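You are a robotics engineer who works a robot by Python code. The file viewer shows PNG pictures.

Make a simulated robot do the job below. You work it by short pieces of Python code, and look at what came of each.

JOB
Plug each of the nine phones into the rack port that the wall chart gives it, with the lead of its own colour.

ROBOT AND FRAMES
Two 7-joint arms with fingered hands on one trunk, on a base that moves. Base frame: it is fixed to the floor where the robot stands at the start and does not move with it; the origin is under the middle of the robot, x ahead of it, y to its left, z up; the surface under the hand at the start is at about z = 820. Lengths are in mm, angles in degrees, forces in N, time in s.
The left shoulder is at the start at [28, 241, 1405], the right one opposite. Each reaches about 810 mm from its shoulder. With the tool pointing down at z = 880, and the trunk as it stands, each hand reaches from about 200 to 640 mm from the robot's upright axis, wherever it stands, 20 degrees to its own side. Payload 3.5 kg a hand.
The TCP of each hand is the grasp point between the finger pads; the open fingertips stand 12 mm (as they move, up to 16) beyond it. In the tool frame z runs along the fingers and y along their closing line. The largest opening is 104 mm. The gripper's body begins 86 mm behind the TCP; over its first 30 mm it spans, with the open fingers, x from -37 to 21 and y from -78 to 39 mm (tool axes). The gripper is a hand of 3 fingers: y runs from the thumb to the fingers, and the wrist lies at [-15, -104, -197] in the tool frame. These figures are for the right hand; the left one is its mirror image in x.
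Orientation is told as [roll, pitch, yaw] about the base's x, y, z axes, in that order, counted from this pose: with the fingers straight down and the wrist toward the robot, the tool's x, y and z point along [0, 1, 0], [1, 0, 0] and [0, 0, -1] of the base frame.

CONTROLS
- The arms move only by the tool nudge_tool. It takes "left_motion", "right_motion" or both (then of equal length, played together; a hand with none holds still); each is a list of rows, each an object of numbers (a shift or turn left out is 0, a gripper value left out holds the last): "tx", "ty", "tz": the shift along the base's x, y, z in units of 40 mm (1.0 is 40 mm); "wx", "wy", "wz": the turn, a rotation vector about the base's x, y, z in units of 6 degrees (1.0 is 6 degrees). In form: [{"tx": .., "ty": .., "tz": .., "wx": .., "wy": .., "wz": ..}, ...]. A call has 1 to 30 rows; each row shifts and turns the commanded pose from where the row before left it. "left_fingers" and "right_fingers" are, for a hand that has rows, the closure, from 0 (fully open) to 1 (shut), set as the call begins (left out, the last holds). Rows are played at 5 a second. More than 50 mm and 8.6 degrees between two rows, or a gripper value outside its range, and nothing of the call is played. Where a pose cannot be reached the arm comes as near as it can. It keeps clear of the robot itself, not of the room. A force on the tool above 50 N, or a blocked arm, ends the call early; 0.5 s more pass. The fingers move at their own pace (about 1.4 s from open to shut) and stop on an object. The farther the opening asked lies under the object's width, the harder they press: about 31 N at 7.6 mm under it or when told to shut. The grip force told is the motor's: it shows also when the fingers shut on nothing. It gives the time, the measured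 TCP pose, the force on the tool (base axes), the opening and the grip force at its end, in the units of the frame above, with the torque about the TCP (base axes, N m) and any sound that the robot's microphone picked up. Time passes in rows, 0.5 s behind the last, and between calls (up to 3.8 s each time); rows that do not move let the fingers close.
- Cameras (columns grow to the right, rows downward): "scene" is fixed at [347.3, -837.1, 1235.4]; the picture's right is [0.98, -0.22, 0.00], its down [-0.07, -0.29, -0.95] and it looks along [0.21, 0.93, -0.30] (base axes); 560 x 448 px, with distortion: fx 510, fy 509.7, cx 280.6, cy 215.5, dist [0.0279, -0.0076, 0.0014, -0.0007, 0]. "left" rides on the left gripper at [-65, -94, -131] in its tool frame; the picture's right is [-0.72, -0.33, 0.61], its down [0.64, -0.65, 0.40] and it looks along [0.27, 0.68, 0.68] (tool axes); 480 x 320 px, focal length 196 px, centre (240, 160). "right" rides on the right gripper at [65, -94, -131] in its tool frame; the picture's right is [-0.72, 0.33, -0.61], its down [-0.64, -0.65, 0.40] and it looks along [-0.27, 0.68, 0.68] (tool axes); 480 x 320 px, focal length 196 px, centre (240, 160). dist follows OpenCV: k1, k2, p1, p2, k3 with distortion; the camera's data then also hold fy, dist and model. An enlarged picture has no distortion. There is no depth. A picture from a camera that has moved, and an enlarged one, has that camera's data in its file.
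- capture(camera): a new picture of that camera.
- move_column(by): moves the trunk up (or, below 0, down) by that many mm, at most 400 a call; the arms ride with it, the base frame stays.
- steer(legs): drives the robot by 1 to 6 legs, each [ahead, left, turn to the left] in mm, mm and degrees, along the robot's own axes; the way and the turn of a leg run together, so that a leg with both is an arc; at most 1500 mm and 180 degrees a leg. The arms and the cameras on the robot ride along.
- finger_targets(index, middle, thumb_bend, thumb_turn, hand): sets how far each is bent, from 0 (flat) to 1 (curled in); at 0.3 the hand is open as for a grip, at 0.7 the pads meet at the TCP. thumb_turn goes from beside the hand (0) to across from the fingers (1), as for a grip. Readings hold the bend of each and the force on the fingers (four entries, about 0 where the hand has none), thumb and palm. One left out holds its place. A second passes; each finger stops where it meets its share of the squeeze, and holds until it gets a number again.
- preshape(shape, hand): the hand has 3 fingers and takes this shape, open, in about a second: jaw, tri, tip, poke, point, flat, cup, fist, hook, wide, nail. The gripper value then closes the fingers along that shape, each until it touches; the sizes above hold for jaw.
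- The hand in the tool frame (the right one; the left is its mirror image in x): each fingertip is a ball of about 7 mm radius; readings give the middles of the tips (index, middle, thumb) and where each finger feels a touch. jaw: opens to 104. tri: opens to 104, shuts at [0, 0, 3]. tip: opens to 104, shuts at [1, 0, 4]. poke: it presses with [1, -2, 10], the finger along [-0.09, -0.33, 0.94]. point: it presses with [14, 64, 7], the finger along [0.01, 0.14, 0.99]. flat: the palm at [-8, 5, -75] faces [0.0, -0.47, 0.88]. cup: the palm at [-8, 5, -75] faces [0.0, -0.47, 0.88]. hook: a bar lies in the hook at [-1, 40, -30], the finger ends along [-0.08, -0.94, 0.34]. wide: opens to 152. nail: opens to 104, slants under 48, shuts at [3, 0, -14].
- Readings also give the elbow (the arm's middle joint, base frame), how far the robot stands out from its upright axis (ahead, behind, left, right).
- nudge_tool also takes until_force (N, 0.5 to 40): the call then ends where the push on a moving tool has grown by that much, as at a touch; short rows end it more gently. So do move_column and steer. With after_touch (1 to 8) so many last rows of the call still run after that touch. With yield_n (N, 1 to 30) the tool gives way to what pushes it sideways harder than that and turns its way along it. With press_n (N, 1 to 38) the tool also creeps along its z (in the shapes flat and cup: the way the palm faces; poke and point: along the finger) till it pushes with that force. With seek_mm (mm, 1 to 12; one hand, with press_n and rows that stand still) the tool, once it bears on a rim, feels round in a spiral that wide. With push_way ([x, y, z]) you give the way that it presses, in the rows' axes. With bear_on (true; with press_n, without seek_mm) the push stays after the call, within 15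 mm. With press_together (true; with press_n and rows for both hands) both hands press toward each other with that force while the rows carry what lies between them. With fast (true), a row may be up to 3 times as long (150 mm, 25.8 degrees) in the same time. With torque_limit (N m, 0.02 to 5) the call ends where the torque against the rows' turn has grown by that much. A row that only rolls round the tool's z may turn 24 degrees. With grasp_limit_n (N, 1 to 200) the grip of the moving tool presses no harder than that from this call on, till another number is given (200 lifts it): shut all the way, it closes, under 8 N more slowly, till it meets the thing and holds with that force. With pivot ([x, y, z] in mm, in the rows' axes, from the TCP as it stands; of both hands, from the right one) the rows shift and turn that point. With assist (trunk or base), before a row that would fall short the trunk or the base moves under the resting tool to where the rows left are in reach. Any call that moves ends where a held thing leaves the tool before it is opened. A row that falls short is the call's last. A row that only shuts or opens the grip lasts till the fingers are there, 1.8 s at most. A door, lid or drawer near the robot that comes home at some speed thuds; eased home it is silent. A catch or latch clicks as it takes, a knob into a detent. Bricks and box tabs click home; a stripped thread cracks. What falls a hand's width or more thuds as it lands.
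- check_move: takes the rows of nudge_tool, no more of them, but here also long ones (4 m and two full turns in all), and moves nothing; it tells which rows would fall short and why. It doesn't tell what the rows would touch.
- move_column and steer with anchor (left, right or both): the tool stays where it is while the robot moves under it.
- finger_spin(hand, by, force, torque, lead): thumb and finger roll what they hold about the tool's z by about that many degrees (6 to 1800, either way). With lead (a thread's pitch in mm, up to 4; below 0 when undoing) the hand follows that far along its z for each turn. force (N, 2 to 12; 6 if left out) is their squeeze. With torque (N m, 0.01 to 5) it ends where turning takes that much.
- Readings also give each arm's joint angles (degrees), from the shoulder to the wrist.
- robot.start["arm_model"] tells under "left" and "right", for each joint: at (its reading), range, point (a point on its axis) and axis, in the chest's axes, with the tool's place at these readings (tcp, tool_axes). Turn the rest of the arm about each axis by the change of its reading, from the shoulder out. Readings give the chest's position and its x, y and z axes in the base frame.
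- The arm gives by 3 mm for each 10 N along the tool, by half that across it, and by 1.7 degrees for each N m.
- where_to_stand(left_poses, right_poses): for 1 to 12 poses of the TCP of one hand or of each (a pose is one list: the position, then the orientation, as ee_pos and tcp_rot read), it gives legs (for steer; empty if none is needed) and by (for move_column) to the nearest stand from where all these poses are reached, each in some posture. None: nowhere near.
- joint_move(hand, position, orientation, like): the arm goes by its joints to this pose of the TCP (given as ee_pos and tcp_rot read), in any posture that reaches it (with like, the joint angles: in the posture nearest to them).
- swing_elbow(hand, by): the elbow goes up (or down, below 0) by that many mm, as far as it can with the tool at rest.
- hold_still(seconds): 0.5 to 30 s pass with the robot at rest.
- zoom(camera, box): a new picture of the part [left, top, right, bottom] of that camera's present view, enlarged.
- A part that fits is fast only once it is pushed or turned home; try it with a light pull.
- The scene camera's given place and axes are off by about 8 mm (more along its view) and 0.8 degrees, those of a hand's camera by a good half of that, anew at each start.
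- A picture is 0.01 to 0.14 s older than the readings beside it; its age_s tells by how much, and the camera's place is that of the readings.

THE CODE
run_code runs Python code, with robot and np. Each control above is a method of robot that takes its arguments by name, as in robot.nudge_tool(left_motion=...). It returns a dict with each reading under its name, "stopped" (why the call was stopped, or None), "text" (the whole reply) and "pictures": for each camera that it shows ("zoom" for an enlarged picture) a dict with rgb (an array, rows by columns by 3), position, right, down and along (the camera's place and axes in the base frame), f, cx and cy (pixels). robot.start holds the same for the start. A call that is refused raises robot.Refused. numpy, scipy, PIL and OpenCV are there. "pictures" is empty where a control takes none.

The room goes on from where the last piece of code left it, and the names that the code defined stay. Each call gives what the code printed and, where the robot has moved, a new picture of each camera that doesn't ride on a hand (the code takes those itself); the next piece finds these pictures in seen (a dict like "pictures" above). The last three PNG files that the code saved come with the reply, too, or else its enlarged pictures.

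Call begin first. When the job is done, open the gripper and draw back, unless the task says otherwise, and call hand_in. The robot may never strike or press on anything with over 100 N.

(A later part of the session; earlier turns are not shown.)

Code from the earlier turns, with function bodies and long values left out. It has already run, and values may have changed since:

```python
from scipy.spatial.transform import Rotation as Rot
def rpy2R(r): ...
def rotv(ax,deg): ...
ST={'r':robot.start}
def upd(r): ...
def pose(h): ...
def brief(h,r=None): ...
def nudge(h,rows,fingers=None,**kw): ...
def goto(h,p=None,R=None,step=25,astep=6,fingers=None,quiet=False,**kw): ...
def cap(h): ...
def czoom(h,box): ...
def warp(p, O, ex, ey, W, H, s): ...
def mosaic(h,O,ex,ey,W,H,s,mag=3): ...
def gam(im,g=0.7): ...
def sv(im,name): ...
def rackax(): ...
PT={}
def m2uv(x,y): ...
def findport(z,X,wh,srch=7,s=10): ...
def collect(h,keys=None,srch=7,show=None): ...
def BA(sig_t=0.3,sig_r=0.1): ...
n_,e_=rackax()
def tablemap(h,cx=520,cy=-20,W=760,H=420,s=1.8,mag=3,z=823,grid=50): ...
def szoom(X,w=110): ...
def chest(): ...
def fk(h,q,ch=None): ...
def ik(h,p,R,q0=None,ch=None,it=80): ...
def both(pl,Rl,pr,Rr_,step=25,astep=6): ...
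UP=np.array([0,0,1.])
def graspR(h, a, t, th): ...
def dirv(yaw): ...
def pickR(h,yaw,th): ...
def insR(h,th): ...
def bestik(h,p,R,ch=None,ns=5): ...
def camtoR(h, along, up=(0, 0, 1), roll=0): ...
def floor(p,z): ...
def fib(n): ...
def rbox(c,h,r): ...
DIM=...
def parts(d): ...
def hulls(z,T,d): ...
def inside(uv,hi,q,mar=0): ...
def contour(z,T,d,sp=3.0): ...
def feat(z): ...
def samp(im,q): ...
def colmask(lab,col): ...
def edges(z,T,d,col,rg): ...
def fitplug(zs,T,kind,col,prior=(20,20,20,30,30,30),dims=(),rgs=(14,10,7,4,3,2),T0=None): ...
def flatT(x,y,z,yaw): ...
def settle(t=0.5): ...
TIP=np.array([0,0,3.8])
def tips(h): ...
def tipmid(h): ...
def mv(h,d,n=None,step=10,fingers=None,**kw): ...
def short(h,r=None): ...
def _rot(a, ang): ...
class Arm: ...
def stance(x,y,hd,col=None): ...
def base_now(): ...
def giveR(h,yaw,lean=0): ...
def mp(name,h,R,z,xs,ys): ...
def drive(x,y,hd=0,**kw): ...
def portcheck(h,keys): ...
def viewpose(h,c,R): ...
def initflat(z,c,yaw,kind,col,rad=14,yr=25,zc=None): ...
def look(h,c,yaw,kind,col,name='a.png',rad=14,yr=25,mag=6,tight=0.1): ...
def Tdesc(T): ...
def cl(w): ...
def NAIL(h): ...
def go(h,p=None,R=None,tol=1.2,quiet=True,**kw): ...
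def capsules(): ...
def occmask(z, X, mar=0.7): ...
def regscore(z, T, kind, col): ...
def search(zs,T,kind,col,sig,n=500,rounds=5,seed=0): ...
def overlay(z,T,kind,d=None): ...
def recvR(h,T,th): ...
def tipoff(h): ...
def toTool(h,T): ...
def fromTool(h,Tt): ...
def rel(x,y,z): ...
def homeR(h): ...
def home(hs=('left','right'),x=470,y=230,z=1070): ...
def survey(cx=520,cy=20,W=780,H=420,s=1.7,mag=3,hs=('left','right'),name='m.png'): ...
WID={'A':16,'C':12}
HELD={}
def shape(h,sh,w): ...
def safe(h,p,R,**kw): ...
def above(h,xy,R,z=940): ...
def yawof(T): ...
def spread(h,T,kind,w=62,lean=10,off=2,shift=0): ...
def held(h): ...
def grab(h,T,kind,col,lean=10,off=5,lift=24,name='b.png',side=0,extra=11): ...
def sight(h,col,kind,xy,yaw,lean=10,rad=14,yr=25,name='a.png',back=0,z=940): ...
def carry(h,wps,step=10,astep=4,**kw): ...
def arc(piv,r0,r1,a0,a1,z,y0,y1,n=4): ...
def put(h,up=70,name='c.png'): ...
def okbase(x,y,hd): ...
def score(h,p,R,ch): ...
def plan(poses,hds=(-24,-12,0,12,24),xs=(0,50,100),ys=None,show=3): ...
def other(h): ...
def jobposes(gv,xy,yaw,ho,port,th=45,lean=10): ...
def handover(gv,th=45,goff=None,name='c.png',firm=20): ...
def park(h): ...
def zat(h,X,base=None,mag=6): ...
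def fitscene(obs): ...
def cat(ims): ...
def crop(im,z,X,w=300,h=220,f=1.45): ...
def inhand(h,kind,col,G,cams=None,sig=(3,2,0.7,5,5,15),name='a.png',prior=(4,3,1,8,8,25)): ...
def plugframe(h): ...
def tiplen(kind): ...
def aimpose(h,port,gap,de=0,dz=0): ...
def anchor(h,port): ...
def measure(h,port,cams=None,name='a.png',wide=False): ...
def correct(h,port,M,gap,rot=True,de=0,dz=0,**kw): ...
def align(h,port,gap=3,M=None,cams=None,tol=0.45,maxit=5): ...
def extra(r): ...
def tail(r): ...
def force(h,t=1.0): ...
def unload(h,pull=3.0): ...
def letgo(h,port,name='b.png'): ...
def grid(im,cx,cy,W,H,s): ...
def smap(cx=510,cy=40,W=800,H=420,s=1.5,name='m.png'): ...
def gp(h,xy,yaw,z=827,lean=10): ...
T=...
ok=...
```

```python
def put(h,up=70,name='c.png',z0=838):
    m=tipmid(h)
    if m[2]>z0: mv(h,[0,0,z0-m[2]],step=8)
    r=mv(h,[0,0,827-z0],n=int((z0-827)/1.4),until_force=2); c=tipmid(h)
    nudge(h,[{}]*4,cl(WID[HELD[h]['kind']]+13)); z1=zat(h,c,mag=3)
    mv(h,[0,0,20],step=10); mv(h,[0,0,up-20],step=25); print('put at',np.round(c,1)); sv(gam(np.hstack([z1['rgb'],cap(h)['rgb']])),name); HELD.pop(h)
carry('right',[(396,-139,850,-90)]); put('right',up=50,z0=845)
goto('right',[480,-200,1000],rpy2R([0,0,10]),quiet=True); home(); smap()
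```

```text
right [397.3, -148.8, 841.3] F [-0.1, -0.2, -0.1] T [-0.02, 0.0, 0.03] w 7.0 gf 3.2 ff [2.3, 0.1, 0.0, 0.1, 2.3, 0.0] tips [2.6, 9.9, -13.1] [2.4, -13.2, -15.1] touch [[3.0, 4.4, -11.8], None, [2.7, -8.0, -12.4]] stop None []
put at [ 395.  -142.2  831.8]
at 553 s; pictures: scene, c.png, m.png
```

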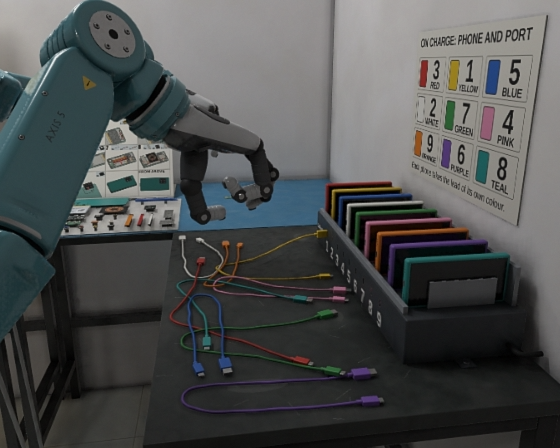

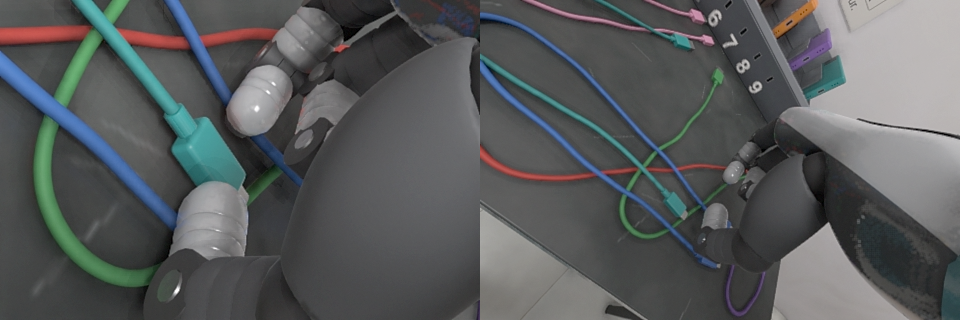

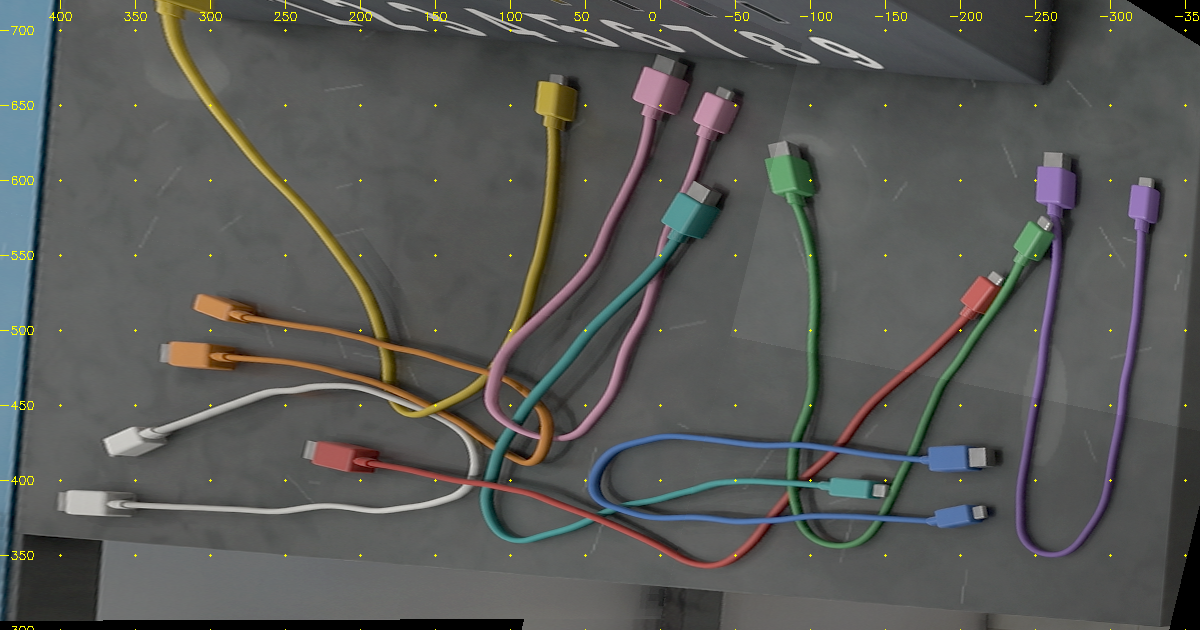

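```python
def okbase(x,y,hd):
    return x<=112+0.082*y and y<=125 and np.hypot(x-380,y+320)>290 and np.hypot(x-290,y+520)>275 and y>-520 and (x<=30 or y>-400)
st=plan([gp('right',(643,-41),-20),gp('right',(635,-3),-20)]+jobposes('right',(605,-85),12,(600,-80,-4),'A7'),hds=(0,12,24))
drive(*st)
T,ok=sight('right','pink','C',(643,-41),-22,back=30,z=990)
```

```text
(np.float64(15.3), 96, -200, 12, [31.0, 24.0, 40.0, 45.0, 38.0, 31.0, 19.0, 19.0])
(np.float64(14.1), 100, -125, 0, [27.0, 20.0, 33.0, 40.0, 27.0, 18.0, 19.0, 16.0])
(np.float64(14.1), 87, -300, 24, [30.0, 20.0, 40.0, 45.0, 57.0, 52.0, 22.0, 24.0])
base [  94.025 -200.119   11.976] [87.2, -198.5, 12.0] [525.0, 240.0, 572.0, 531.0]
pink C {'c': [645.7, -39.6, 822.5], 'yaw': -24.1, 'pitch_up': -0.1, 'roll': 0.8} 161 152 0.38
at 560 s; pictures: scene, a.png
```

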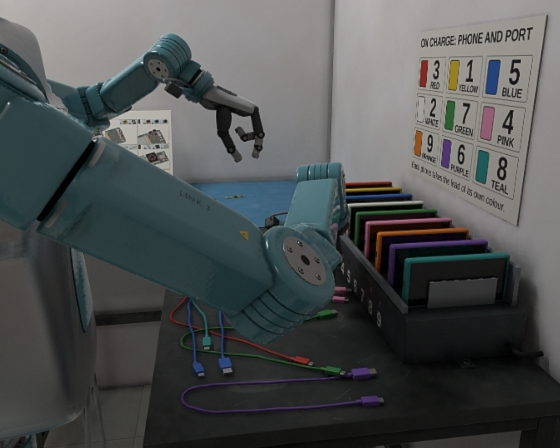

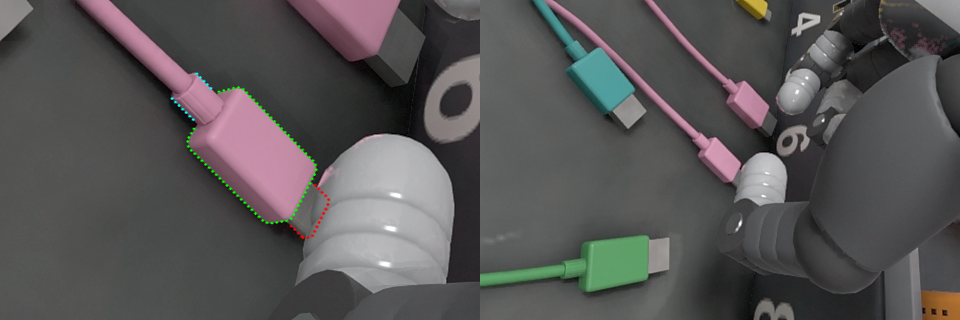

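```python
def handpts(h,sh,w):
    s=1 if h=='right' else -1; a=w/2+7
    if sh=='nail': ti=np.array([2.7*s,a,-13.7]); tt=np.array([2.7*s,-a-1,-15]); ch=[([tt,tt+[0,-21,-2]],9),([tt+[0,-21,-2],[0,-45,-52]],10.5),([ti,ti+[0,17,-5]],7.5),([ti+[0,17,-5],ti+[3*s,30,-27]],8.5),([ti+[3*s,30,-27],[10*s,35,-78]],9.5)]
    else: ti=np.array([0,a,3.5]); tt=np.array([0,-a-1,3]); ch=[([tt,tt+[0,-8,-18]],8.7),([tt+[0,-8,-18],[0,-39,-49]],10.5),([ti,ti+[0,9,-14]],7.5),([ti+[0,9,-14],[4*s,30,-30]],8.5),([[4*s,30,-30],[10*s,33,-78]],9.5)]
    ch+=[([[0,-39,-55],[0,-35,-87]],17),([[-9*s,-4,-47],[-10*s,4,-28]],7.5),([[-10*s,4,-28],[-12*s,32,-27]],8.5),([[-12*s,32,-27],[-16*s,32,-75]],10),
         ([[-18*s,25,-85],[-18*s,-60,-130]],20),([[3*s,25,-85],[0,-60,-130]],20),([[-15*s,-70,-150],[-15*s,-104,-197]],48),([[65*s,-94,-131],[70*s,-104,-141]],17)]
    P=[];Rr_=[]
    for (A,B),r in ch:
        for f in np.linspace(0,1,5): P.append(np.array(A,float)*(1-f)+np.array(B,float)*f); Rr_.append(r)
    return np.array(P),np.array(Rr_)
def rackclear(h,p,R,sh=None,w=None):
    P,r=handpts(h,sh or ST['r'][h+'_shape'],ST['r'][h+'_grip_width'] if w is None else w); X=p+P@R.T-PT['A5']; d=-X@n_; z=X[:,2]+PT['A5'][2]
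    box=lambda dd,dz:np.where((dd<0)&(dz<0),np.maximum(dd,dz),np.hypot(np.maximum(dd,0),np.maximum(dz,0)))
    return round(float((np.minimum(box(d,z-906),box(d+9.5,z-967))-r).min()),1)
R=giveR('right',-14,20); g=T[0]-T[1][:,0]*1
print(rackclear('right',np.array([g[0],g[1],829])-R@TIP,R,'tip',22), rackclear('right',*pose('right')))
mv('right',[-5,0,10]); shape('right','tip',22)
safe('right',np.array([g[0],g[1],845])-R@TIP,R); mv('right',[0,0,-9],n=2); r=mv('right',[0,0,-8],n=6,until_force=2); print(tipmid('right')); mv('right',[0,0,0.7],n=1)
r=mv('right',[2,39,0],step=3,until_force=4); print(r['stopped'],tipmid('right'))
mv('right',[0,-5,0],n=2); mv('right',[-8,0,35],step=10)
T,ok=sight('right','green','A',(605,-85),12,name='a.png'); smap(cx=560,cy=0,W=400,H=260,s=2)
```

```text
20.1 23.7
[643.107 -39.41  830.263]
None [645.307   0.09  830.663]
green A {'c': [601.1, -90.8, 823.0], 'yaw': 13.5, 'pitch_up': -0.7, 'roll': -1.1} 241 218 0.34
at 575 s; pictures: scene, a.png, m.png
```

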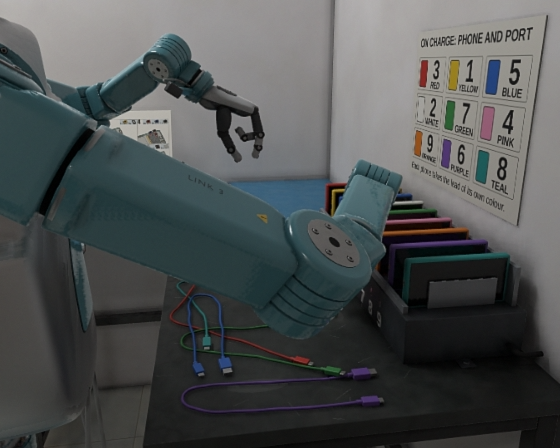

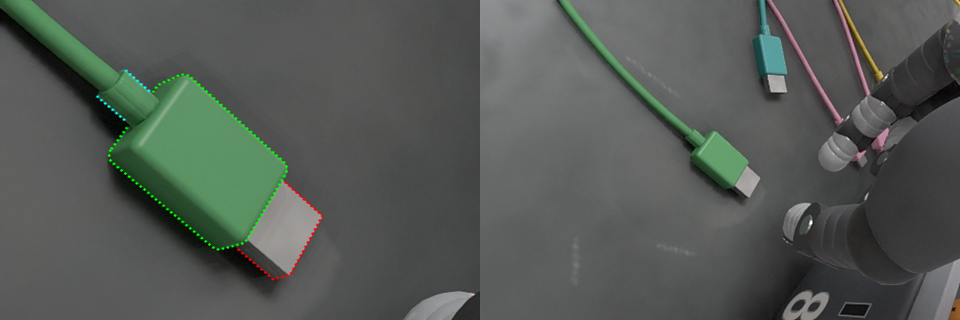

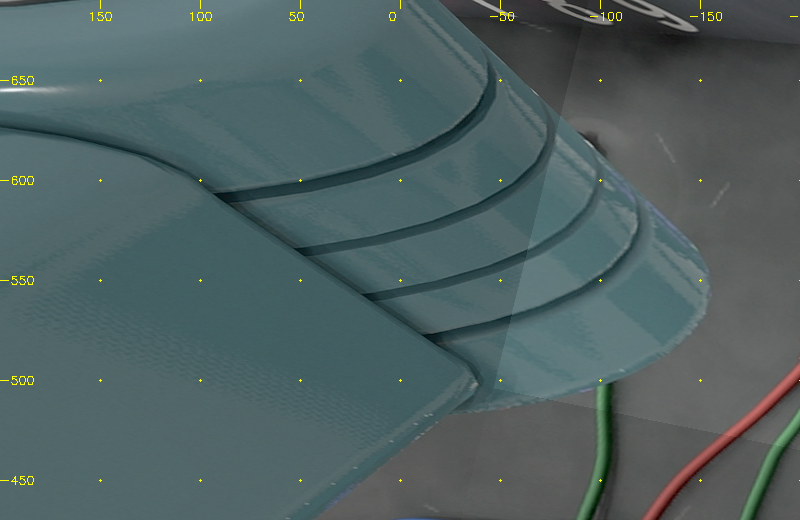

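```python
def handover(gv,th=45,goff=None,name='c.png',firm=26,via=(15,25,55)):
    rc=other(gv); H=HELD[gv]; kind,col=H['kind'],H['col']; goff=goff or (6.0 if kind=='A' else 5.0)
    G=fromTool(gv,H['Tt']); w=G[1][:,1]; ctr=tipmid(gv)+pose(gv)[1][:,1]*0.7
    G=(G[0]+w*((ctr-G[0])@w),G[1]@rotv([0,1,0],-5))
    T,i,zs=inhand(gv,kind,col,G,sig=(3,0.4,2,10,12,6),prior=(4,0.35,3,15,20,10),name=None); im0=overlay(zs[0],T,kind)
    rel_=T[1].T@(tipmid(gv)-T[0]); print('in giver',Tdesc(T),i['n'],i['inl'],i['med'],'pinch at',np.round(rel_,1))
    if i['inl']<60 or rel_[0]<2: sv(im0,name); raise RuntimeError('doubtful fit')
    goff=max(goff,min(10.5-rel_[0],goff+2))
    Rr_=recvR(rc,T,th); g=T[0]-T[1][:,0]*goff-T[1][:,1]*(0.7 if rc=='left' else -0.7)
    shape(rc,'tip',24); pre=g-Rr_@np.array([0,0,70])
    if np.linalg.norm(pose(rc)[0]-pre)>100: safe(rc,pre+[-via[0],via[1] if rc=='left' else -via[1],via[2]],Rr_,tol=None,step=30,astep=7)
    safe(rc,pre,Rr_,tol=None)
    safe(rc,g-Rr_@(tipoff(rc)+[0,0,22]),Rr_)
    r=go(rc,g-Rr_@tipoff(rc),Rr_,step=4,until_force=3,tol=1.0); e=T[1].T@(tipmid(rc)-g); print('approach error',np.round(e,1),r['stopped'])
    im1=gam(zat(gv,g,mag=4)['rgb'])
    if r['stopped'] or not held(gv): short(rc); short(gv); sv(np.hstack([im0,im1,gam(zat(rc,g,mag=4)['rgb'])]),name); raise RuntimeError('touched')
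    nudge(rc,[{}]*6,1.0,grasp_limit_n=6)
    if not held(rc): short(rc); raise RuntimeError('no grip')
    nudge(gv,[{}]*4,cl(WID[kind]+14)); nudge(rc,[{}]*4,1.0,grasp_limit_n=firm)
    HELD.pop(gv); HELD[rc]=dict(kind=kind,col=col,Tt=toTool(rc,T),th=th)
    mv(gv,T[1][:,0]*14+[0,0,6],step=8); mv(gv,[0,-10 if gv=='right' else 10,65],step=17)
    G=(T[0]+T[1][:,2]*((tipmid(rc)+pose(rc)[1][:,1]*0.7-T[0])@T[1][:,2]),T[1])
    T2,i,zs=inhand(rc,kind,col,G,name=None,sig=(3,2,0.5,5,7,10),prior=(4,3,0.6,8,10,25)); HELD[rc]['Tt']=toTool(rc,T2); print('in receiver',Tdesc(T2),i['n'],i['inl'],i['med'],'pinch at',np.round(T2[1].T@(tipmid(rc)-T2[0]),1),'grip',ST['r'][rc+'_finger forces'][0])
    sv(np.hstack([im0,im1,overlay(zs[0],T2,kind)]),name)
def align(h,port,gap=3,M=None,cams=None,tol=0.45,maxit=5):
    M=M or measure(h,port,cams,wide=True)
    for it in range(maxit):
        ang=max(abs(M['yaw']),abs(M['pitch']),abs(M['roll'])/2)
        if abs(M['gap']-gap)<1.5 and abs(M['right'])<tol and abs(M['up'])<tol*1.3 and ang<2: return M,True
        if max(abs(M['right']),abs(M['up']))>8 or M['info']['inl']<70: return M,False
        correct(h,port,M,gap if M['gap']<gap+8 else gap+2.5,rot=ang>1.2); M=measure(h,port,cams,wide=True)
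    return M,False
def approach(h,port,g0=40,dz=25,g1=18,de=0):
    p,R=aimpose(h,port,g0,dz=dz,de=de); safe(h,p,R,tol=None,step=10,astep=5)
    if de: p,R=aimpose(h,port,g0,dz=dz); safe(h,p,R,tol=None,step=5)
    p,R=aimpose(h,port,g1); safe(h,p,R,step=8,tol=None); print('clear',rackclear(h,*aimpose(h,port,-10 if port[0]=='A' else -6.5)),ST['r'][h+'_joint angles'],held(h))
if ok and grab('right',T,'A','green',off=5.5):
    if carry('right',[(598,-85,870,5),(595,-75,908,-4)]):
        handover('right'); park('right'); approach('left','A7'); M,ok=align('left','A7'); print(ok)
```

```text
tips at z 827.8 [[6.2, 15.6, -7.6], None, None] w 12.1
right [612.5, -90.4, 835.5] F [0.6, 0.0, -0.6] T [0.0, -0.06, 0.01] w 12.0 gf 2.7 ff [3.1, 0.0, 0.0, 0.0, 3.0, 0.1] tips [2.6, 13.0, -14.4] [3.8, -14.0, -15.4] touch [[3.3, 8.4, -14.5], None, [2.9, -8.5, -13.3]] stop None []
right [604.5, -75.5, 896.9] F [-0.8, 0.2, -0.2] T [-0.02, -0.01, 0.0] w 12.0 gf 2.9 ff [3.1, 0.1, 0.0, 0.0, 3.1, 0.0] tips [2.6, 13.0, -14.4] [3.8, -14.0, -15.4] touch [[3.0, 8.2, -14.2], None, [2.8, -7.9, -14.9]] stop None []
in giver {'c': [593.9, -74.4, 907.4], 'yaw': -4.1, 'pitch_up': 4.6, 'roll': -5.9} 174 122 0.36 pinch at [ 5.2 -1.2  3.1]
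approach error [ 1.2 -1.3  0.3] None
in receiver {'c': [593.9, -75.4, 906.9], 'yaw': -3.7, 'pitch_up': 9.5, 'roll': -4.3} 136 133 0.16 pinch at [-4.7  0.2  1.2] grip 23.6
clear 7.8 [47.3, -1.0, -66.6, 81.8, -19.3, -104.6, 149.1] True
{'gap': 17.4, 'right': -2.3, 'up': -3.1, 'yaw': -0.3, 'pitch': 0.8, 'roll': -1.3} 131 131 0.2 pinch [-6.5  2.4  0.8] [([-0.4, -1.4, -1.0], ['A7', 'A6', 'A8'])]
{'gap': 4.6, 'right': 1.4, 'up': 0.2, 'yaw': -0.7, 'pitch': 1.3, 'roll': -1.7} 119 117 0.21 pinch [-5.2  2.5  1.3] [([-0.3, -1.9, -0.9], ['A7', 'A6', 'A8'])]
{'gap': 3.0, 'right': -1.0, 'up': 0.4, 'yaw': -0.7, 'pitch': 0.6, 'roll': 0.1} 124 118 0.29 pinch [-6.5  2.8  0.4] [([0.1, -2.7, -1.3], ['A7', 'A6', 'A8'])]
{'gap': 3.0, 'right': 0.1, 'up': 0.3, 'yaw': -0.0, 'pitch': 0.1, 'roll': 0.1} 122 119 0.22 pinch [-6.3  4.1  0.3] [([-0.0, -1.5, -1.0], ['A7', 'A6', 'A8'])]
True
at 617 s; pictures: scene, b.png, c.png, a.png
```

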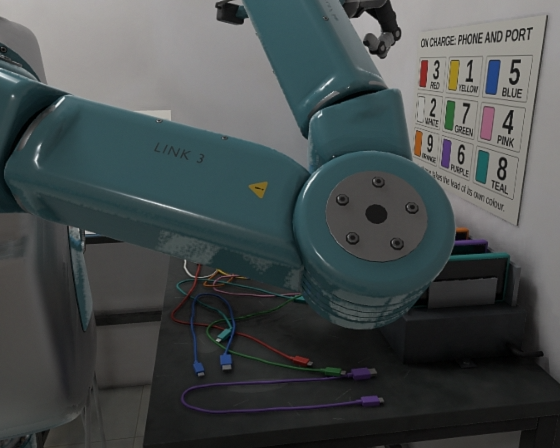

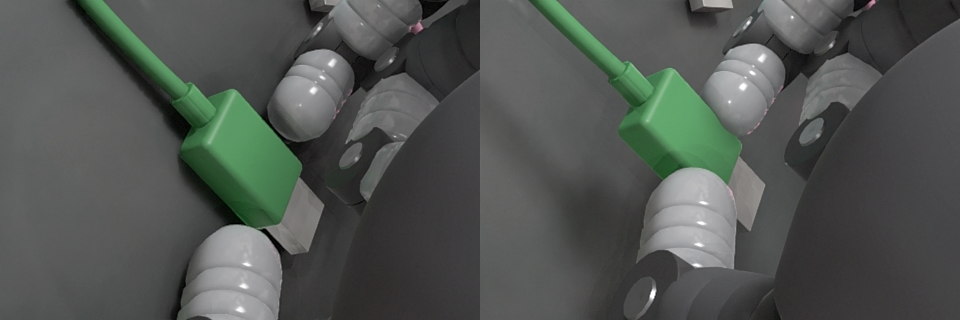

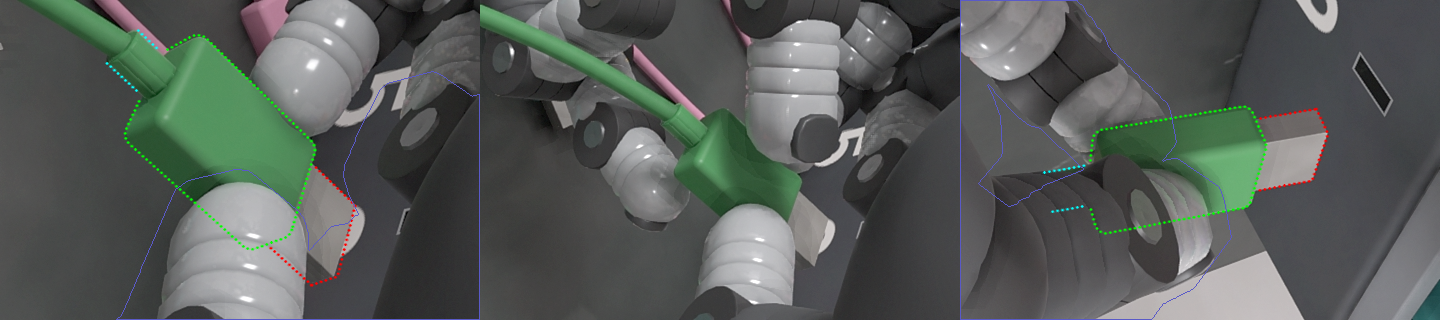

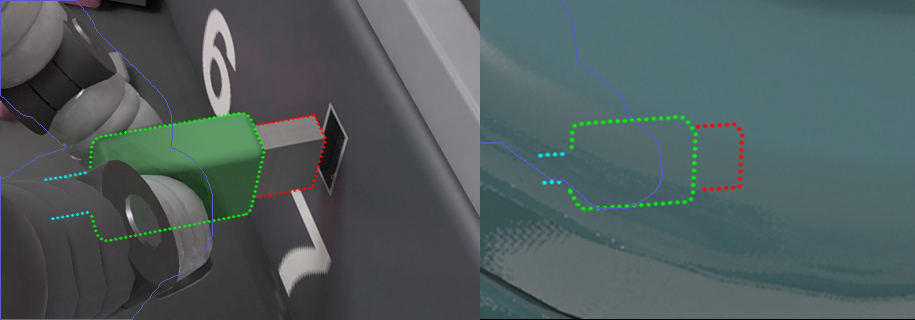

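```python
def park(h,z=1340):
    b=base_now(); p=rel(470,-150 if h=='right' else 150,z); R=rpy2R([0,-40,b[2]+(25 if h=='right' else -25)])
    q=pose(h)[0]
    if q[2]<1040: goto(h,[q[0]-20,q[1]+(-30 if h=='right' else 30),1050],None,step=30,quiet=True)
    r=goto(h,p,R,35,7.5,quiet=True)
    if np.linalg.norm(pose(h)[0]-p)>10: print('park short',pose(h)[0],p)
    if h=='right' and ST['r']['right_elbow'][2]<1200: upd(robot.swing_elbow(hand='right',by=float(1230-ST['r']['right_elbow'][2])))
    print('elbow',ST['r'][h+'_elbow'])
park('right'); M,ok=align('left','A7'); print(ok)
```

```text
elbow [465.7, -577.2, 1229.2]
{'gap': 2.9, 'right': 0.3, 'up': 0.4, 'yaw': -0.2, 'pitch': 0.2, 'roll': 0.3} 201 187 0.24 pinch [-6.4  3.7 -1.2] [([0.1, -2.6, -1.0], ['A7', 'A6', 'A8'])]
True
at 620 s; pictures: scene, a.png
```

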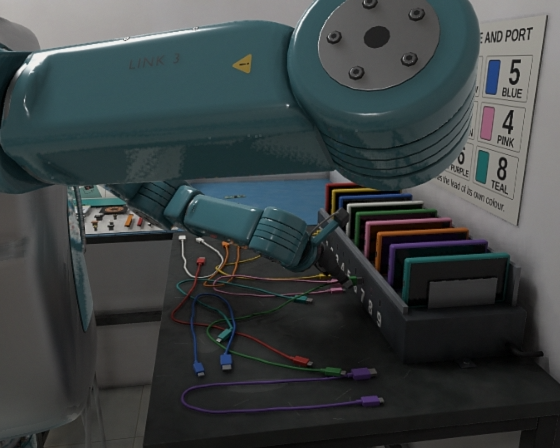

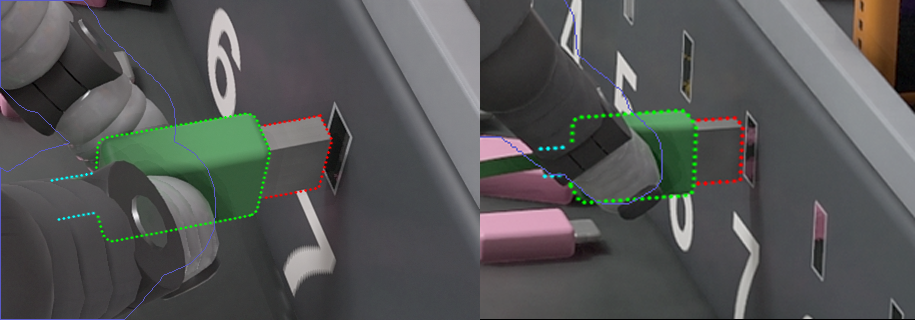

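```python
def push(h,port,M,fmax=24,cams=None):
    kind=HELD[h]['kind']; full=DIM[kind]['Ls']; log=[]; snap=False
    r=mv(h,n_*(M['gap']+3),step=1); snap|='snap' in tail(r); F=force(h,0.5); M=measure(h,port,cams,wide=True); log.append(np.round(F,1).tolist())
    if M['gap']>-1.0 and F[0]<-2.5: print('not entering',log); return M,False
    for i in range(12):
        if snap or -M['gap']>full-0.9: break
        de=float(np.clip(-M['yaw']*0.15+F[1]*0.15,-0.6,0.6)); dz=float(np.clip(F[2]*0.1-M['pitch']*-0.1,-0.4,0.4))
        st=min(3.0,max(1.0,(fmax+F[0])/2.2)); r=mv(h,n_*st+e_*de+UP*dz,n=3); t=tail(r); F=force(h,0.5); t+=tail(ST['r']); snap|='snap' in t; log.append(np.round(F,1).tolist()+([t] if t else []))
        if snap or i%2==1 or F[0]<-fmax+2: M=measure(h,port,cams,wide=True)
        if F[0]<-fmax+1 or not held(h) or abs(M['yaw'])>8 or abs(M['pitch'])>8: break
    print('forces',log,'snap',snap); return M,snap
M,ok=push('left','A7',M)
if ok and M['gap']<-9: letgo('left','A7')
```

```text
{'gap': -1.1, 'right': -0.1, 'up': -0.6, 'yaw': 2.0, 'pitch': -3.5, 'roll': 0.7} 169 149 0.42 pinch [-3.5  2.2 -1. ] [([-1.1, -1.8, -0.2], ['A6', 'A8', 'Cpink'])]
{'gap': -4.2, 'right': 0.2, 'up': -0.0, 'yaw': -0.8, 'pitch': -0.3, 'roll': 1.8} 136 129 0.25 pinch [-3.6  2.6 -0.6] [([-0.6, -1.7, -0.4], ['A6', 'A8', 'Cpink'])]
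{'gap': -9.3, 'right': 0.1, 'up': -0.1, 'yaw': -0.1, 'pitch': -2.0, 'roll': 1.3} 112 110 0.19 pinch [-5.2  1.9 -0.9] [([-0.9, -3.7, -1.1], ['A6', 'A8', 'Cpink'])]
forces [[-2.0, -0.5, 0.8], [-4.5, -1.2, -0.1], [-6.8, 0.5, 0.1], [-11.6, -1.0, -0.3], [-9.6, -1.7, -0.2, 'heard: snap']] snap True
{'gap': -9.2, 'right': 0.3, 'up': 0.2, 'yaw': 0.6, 'pitch': -1.9, 'roll': 0.3} 116 112 0.24 pinch [-5.   2.  -0.7] [([-1.0, -2.3, -1.1], ['A6', 'A8', 'Cpink'])]
light pull [4.6 0.1 0. ]
left [657.6, -64.1, 870.4] F [0.1, -0.4, -0.4] T [0.01, 0.0, 0.03] w 18.8 gf 0.1 ff [0.0, 0.1, 0.0, 0.1, 0.1, 0.0] tips [0.5, 16.6, 4.4] [0.0, -17.0, 2.9] touch None stop None []
left [610.8, -64.3, 946.1] F [0.0, 0.2, -0.1] T [0.01, -0.01, 0.02] w 18.8 gf 0.0 ff [0.0, 0.1, 0.0, 0.0, 0.1, 0.0] tips [0.5, 16.6, 4.4] [0.0, -17.0, 2.9] touch None stop None []
at 636 s; pictures: scene, a.png, b.png
```

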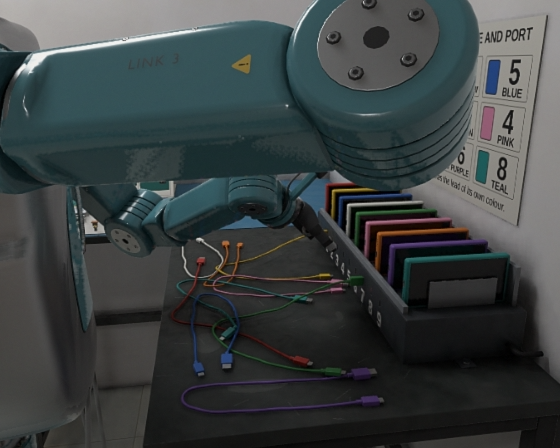

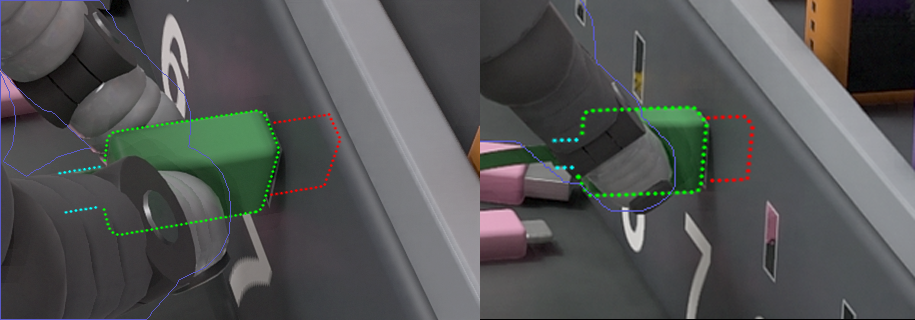

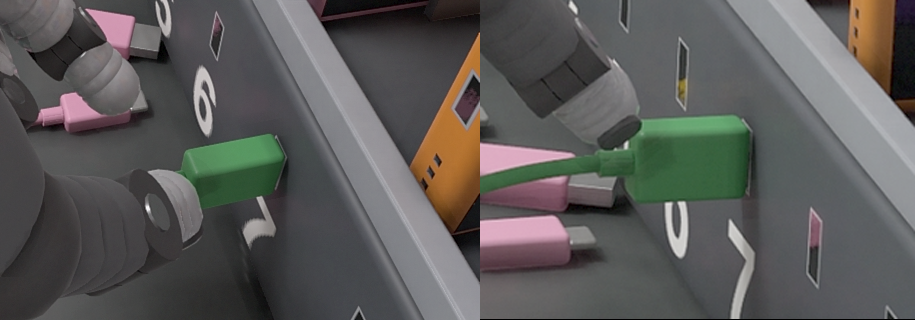

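```python
h='left'; R=pose(h)[1]; c=PT['A7']-n_*(12+0.7); g=c-n_*5.5+UP*1.5
go(h,g-R@(tipoff(h)+[0,0,25]),R,step=12); r=go(h,g-R@tipoff(h),R,step=4,until_force=3); print(r['stopped'])
nudge(h,[{}]*5,1.0,grasp_limit_n=24); HELD[h]=dict(kind='A',col='green',Tt=toTool(h,(c,plugframe(h)))); print(force(h)); M=measure(h,'A7',wide=True)
for i in range(3):
    mv(h,n_*2.5,n=3); F=force(h,0.5); print(F,tail(ST['r']))
    if F[0]<-12: break
M=measure(h,'A7',wide=True); letgo(h,'A7'); park('left',1150); smap()
```

```text
None
[ 2.666 -0.521  0.2  ]
{'gap': -9.3, 'right': 0.1, 'up': -0.0, 'yaw': -0.9, 'pitch': 0.2, 'roll': 2.0} 113 108 0.17 pinch [-4.8  0.6 -0.2] [([-0.1, -2.2, 0.6], ['A6', 'A8', 'Cpink'])]
[-4.526 -0.129  0.9  ] 
[-7.357 -0.397  1.4  ] 
[-10.954  -0.201   1.2  ] 
{'gap': -9.9, 'right': 0.3, 'up': 0.3, 'yaw': -2.0, 'pitch': 0.3, 'roll': 2.0} 112 108 0.16 pinch [-2.8  1.4  0.1] [([-1.1, -1.2, -0.2], ['A6', 'A8', 'Cpink'])]
{'gap': -10.0, 'right': 0.4, 'up': 0.1, 'yaw': -1.8, 'pitch': -0.6, 'roll': 1.3} 119 111 0.19 pinch [-5.6  2.6 -0.2] [([-0.1, -2.3, -1.5], ['A6', 'A8', 'Cpink'])]
light pull [ 4.7  1.3 -1.3]
left [659.3, -62.2, 870.4] F [-0.4, 0.5, 0.2] T [0.02, -0.01, 0.02] w 20.5 gf 0.1 ff [0.0, 0.0, 0.0, 0.0, 0.0, 0.1] tips [-0.5, 17.1, 4.3] [0.4, -18.0, 3.5] touch None stop None []
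left [609.5, -64.1, 947.6] F [-0.5, 0.2, -0.8] T [-0.02, 0.0, 0.0] w 20.5 gf 0.1 ff [0.1, 0.1, 0.0, 0.0, 0.1, 0.0] tips [-0.5, 17.1, 4.3] [-0.4, -17.4, 2.1] touch None stop None []
park short [ 546.6   16.9 1110.3] [ 522.921   43.223 1150.   ]
elbow [260.4, 204.4, 998.9]
at 663 s; pictures: scene, a.png, b.png, m.png
```

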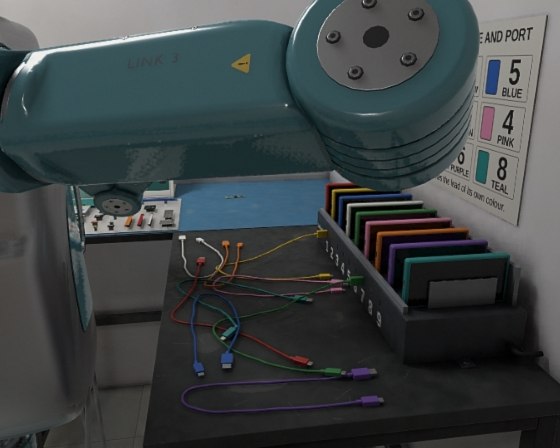

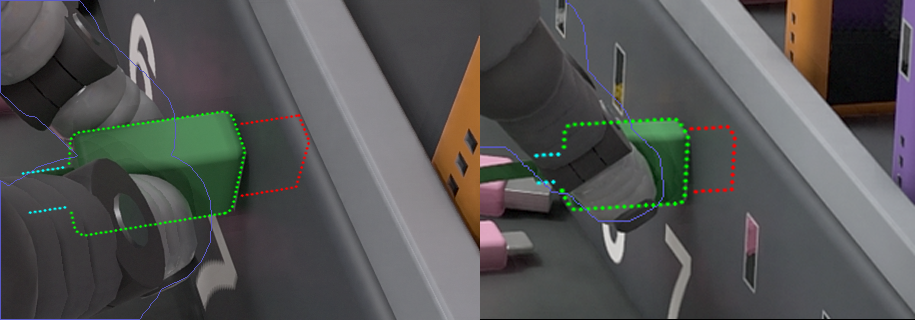

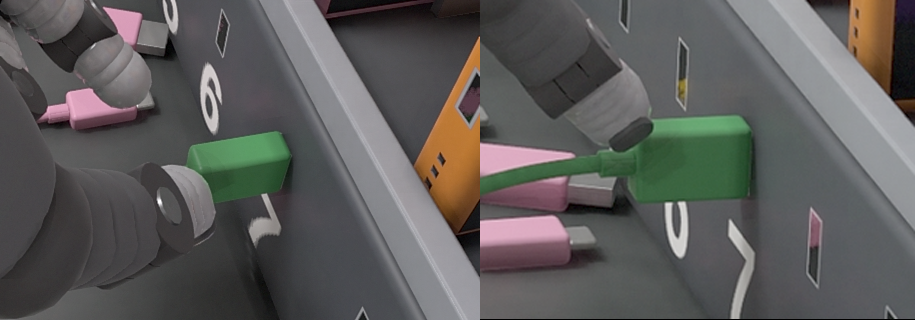

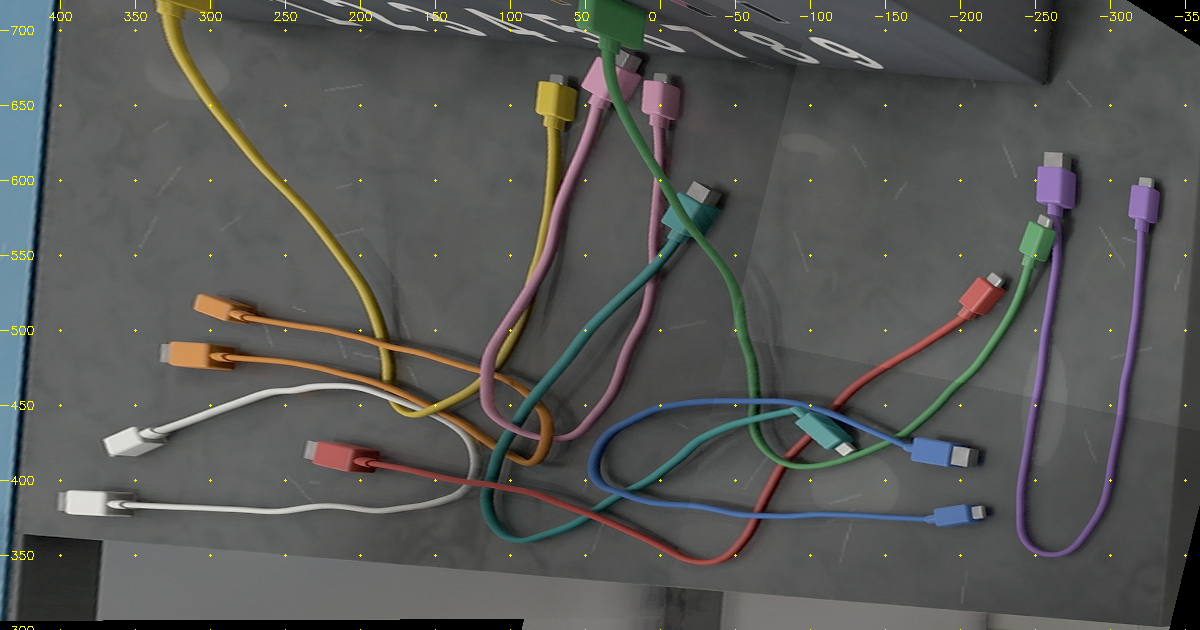

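```python
def seat(h,port,cams=None,f=12):
    for i in range(4):
        F=force(h,0.5)
        if F[0]<-f: break
        mv(h,n_*min(2.5,max(1.2,(f+1+F[0])/2)),n=2)
    print('seat',np.round(F,1)); return measure(h,port,cams,wide=True)
def home(hs=('left','right'),x=470,y=230,z=1070):
    for h in hs:
        p,R=pose(h)
        if p[2]<1000: goto(h,[p[0]-(20 if p[0]>620 else -30 if p[0]<480 else 0),p[1],1010],R,step=30,quiet=True)
    for h in hs:
        q=rel(x,y if h=='left' else -y,z); r=goto(h,q,homeR(h),35,7.5,quiet=True)
        if np.linalg.norm(pose(h)[0]-q)>10:
            r=goto(h,q+rotv(UP,base_now()[2])@[30,0,0],homeR(h),35,7.5,quiet=True)
            if np.linalg.norm(pose(h)[0]-q)>40: print('home short',h,pose(h)[0],q,ST['r'][h+'_joint angles'])
home()
st=plan(jobposes('right',(577,-20),-30,(585,-95,-8),'A8'),hds=(0,12,24))
drive(*st)
T,ok=sight('right','teal','A',(577,-20),-30,z=990)
```

```text
(np.float64(16.6), 92, -250, 12, [20.0, 39.0, 39.0, 34.0, 19.0, 19.0])
(np.float64(15.7), 50, -150, 0, [20.0, 35.0, 36.0, 28.0, 16.0, 17.0])
(np.float64(15.2), 85, -325, 24, [21.0, 43.0, 58.0, 55.0, 20.0, 22.0])
base [  92.313 -248.76    11.895] [90.1, -249.9, 11.8] [529.0, 240.0, 535.0, 573.0]
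teal A {'c': [574.5, -25.8, 823.0], 'yaw': -31.1, 'pitch_up': 0.0, 'roll': -0.5} 206 197 0.18
at 673 s; pictures: scene, a.png
```

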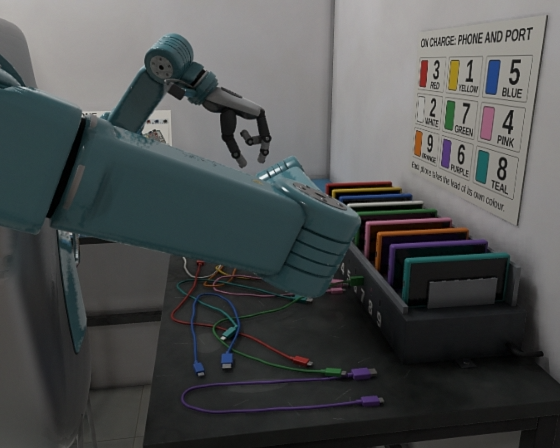

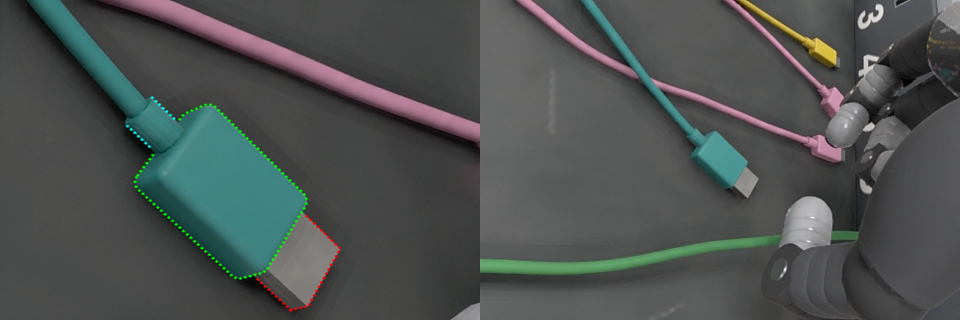

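```python
spread('right',T,'A',w=62,off=4); T,ok=sight('right','teal','A',T[0],yawof(T))
if ok and grab('right',T,'A','teal',off=5.5):
    if carry('right',[(572,-30,885,-28),(580,-90,915,-12)]):
        handover('right'); park('right'); approach('left','A8',dz=30); M,ok=align('left','A8'); print(ok)
```

```text
spread at z 830.2
teal A {'c': [574.2, -25.0, 823.0], 'yaw': -30.9, 'pitch_up': -0.6, 'roll': -1.1} 215 200 0.31
tips at z 827.8 [[6.1, 15.9, -6.9], None, None] w 12.0
right [583.4, -33.1, 838.3] F [-0.2, -1.1, 0.3] T [0.03, -0.02, 0.02] w 11.2 gf 3.4 ff [3.8, 0.0, 0.0, 0.1, 3.7, 0.1] tips [2.7, 12.1, -13.4] [2.7, -15.2, -15.7] touch [[3.2, 7.3, -14.5], None, [1.8, -8.7, -14.5]] stop None []
right [588.1, -89.5, 906.4] F [0.0, -0.3, -0.7] T [-0.01, -0.02, 0.02] w 11.1 gf 2.8 ff [3.7, 0.0, 0.1, 0.0, 3.6, 0.0] tips [3.0, 12.9, -13.0] [2.7, -15.2, -15.7] touch [[3.0, 7.1, -12.5], None, [1.7, -8.6, -14.1]] stop None []
in giver {'c': [578.2, -87.9, 914.2], 'yaw': -15.0, 'pitch_up': 5.2, 'roll': -5.6} 157 110 0.56 pinch at [ 5.3 -1.1  5.3]
approach error [ 2.1 -3.1  0. ] None
in receiver {'c': [577.6, -90.5, 917.0], 'yaw': -13.1, 'pitch_up': 12.3, 'roll': -3.7} 114 113 0.14 pinch at [-4.3  0.8  1.1] grip 27.1
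elbow [439.1, -656.3, 1251.4]
clear 8.1 [45.5, -2.1, -62.9, 82.1, -21.3, -106.0, 147.6] True
{'gap': 20.8, 'right': 5.7, 'up': -0.5, 'yaw': -9.3, 'pitch': -4.4, 'roll': -2.3} 115 78 0.65 pinch [-2.5 -0.6 -1.3] [([-1.9, -2.0, -0.9], ['A8', 'Corange', 'Cpurple'])]
{'gap': 7.2, 'right': -3.5, 'up': 14.7, 'yaw': 3.9, 'pitch': 19.9, 'roll': 1.4} 38 23 0.91 pinch [-3.2 -3.4 -0.6] [([-0.8, -1.4, -0.8], ['A8', 'A9', 'Corange'])]
False
at 731 s; pictures: scene, b.png, c.png, a.png
```

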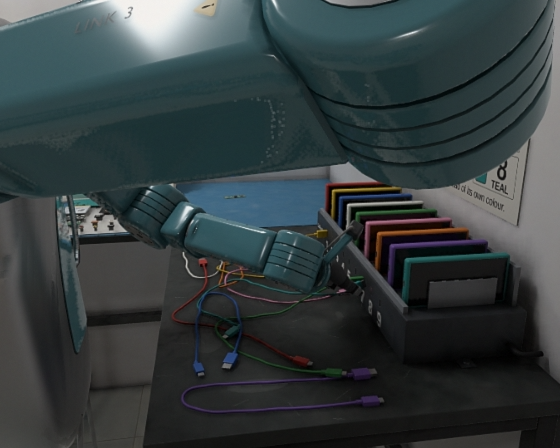

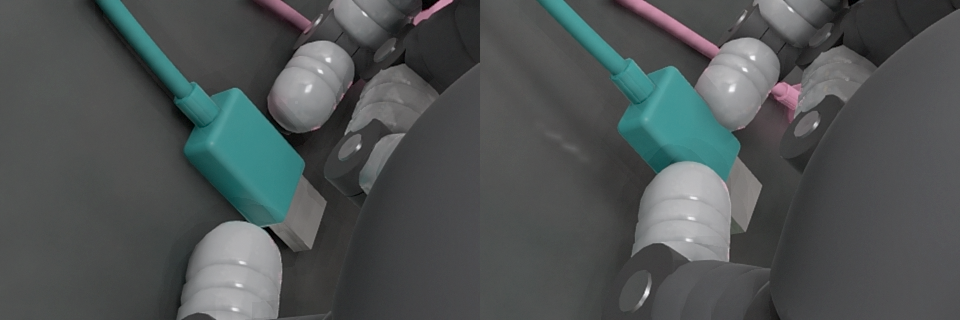

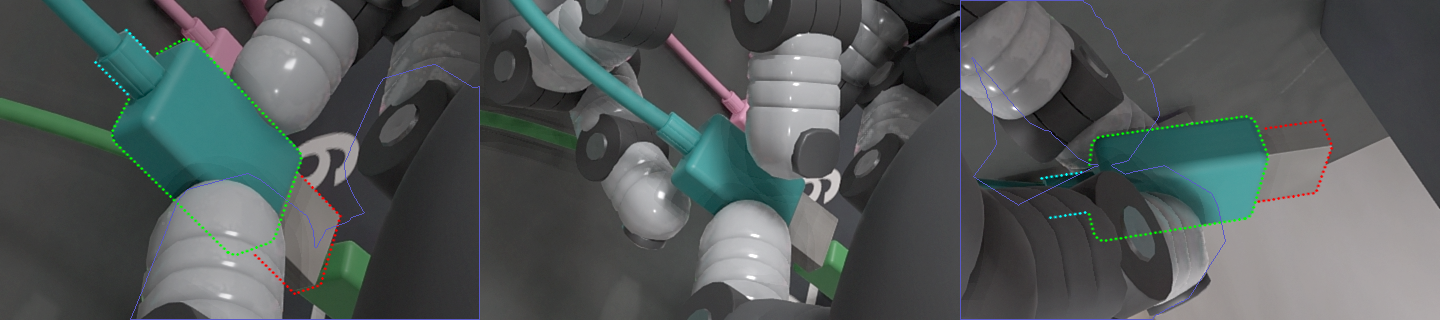

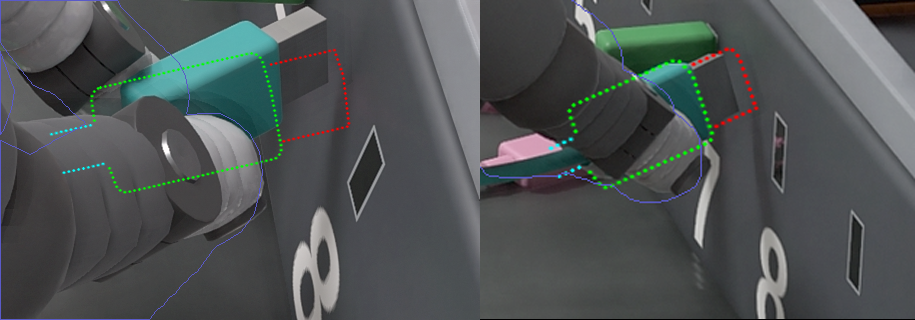

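```python
short('left'); brief('left')
mv('left',-n_*12,n=4); short('left')
def refit(h,cams=None,sig=(4,4,1.2,8,8,20),name='a.png'):
    H=HELD[h]; p,R=pose(h); Rp=graspR(h,np.array([1.,0,0]),UP,H['th']); F0=np.array([[1.,0,0],UP if h=='left' else -UP,np.cross([1.,0,0],UP if h=='left' else -UP)]).T
    Rg=R@Rp.T@F0; G=(tipmid(h)+Rg[:,0]*5,Rg); zs=[occmask(zat(k,G[0]),G[0]) for k in cams or [h,'scene']]; best=None
    for seed in range(3):
        T1=search(zs,G,H['kind'],H['col'],sig,n=500,rounds=6,seed=seed); T,d,i=fitplug(zs,T1,H['kind'],H['col'],prior=(4,4,2,8,8,20),rgs=(8,6,4,3,2))
        if best is None or i['inl']>best[1]['inl']: best=(T,i)
    T,i=best; H['Tt']=toTool(h,T); print(Tdesc(T),i['n'],i['inl'],i['med'],'pinch',np.round(T[1].T@(tipmid(h)-T[0]),1),'rot in hand',np.round(Rot.from_matrix(Rg.T@T[1]).as_rotvec(degrees=True),1))
    sv(cat([overlay(z,T,H['kind']) for z in zs]),name); return T
T=refit('left')
z=zat('scene',[540,-40,850],mag=2.2); sv(gam(z['rgb'],0.6),'b.png')
```

```text
left [640.6, -102.7, 869.9] F [-0.9, 0.0, -0.1] T [-0.03, -0.02, -0.04] w 0.0 gf 26.6 ff [26.1, 0.0, 0.1, 0.1, 25.8, 0.1] tips [-0.5, 5.0, 3.8] [-4.0, -10.7, 2.9] touch [[-2.0, 2.3, 4.4], None, [-3.1, -7.2, 4.1]] stop None []
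left pos [640.6, -102.7, 869.9] rot [-49.1, 0.3, 101.6] F [-0.9, 0.0, -0.1] w 0.0 gf 26.6 J [53.0, -6.7, -71.5, 68.2, -16.1, -108.4, 163.0] stop None
left [630.1, -100.4, 868.8] F [-0.4, -0.1, -0.4] T [0.01, -0.02, 0.01] w 0.0 gf 26.4 ff [28.0, 0.0, 0.0, 0.0, 27.9, 0.1] tips [-1.2, 5.0, 4.4] [-5.1, -10.7, 2.2] touch [[-2.7, 1.9, 3.8], None, [-2.9, -6.9, 4.0]] stop None []
{'c': [636.3, -104.0, 874.0], 'yaw': 21.5, 'pitch_up': 6.2, 'roll': 78.0} 165 124 0.42 pinch [-1.  -4.3 -3. ] rot in hand [-10.7   9.5   3.2]
at 732 s; pictures: scene, a.png, b.png
```

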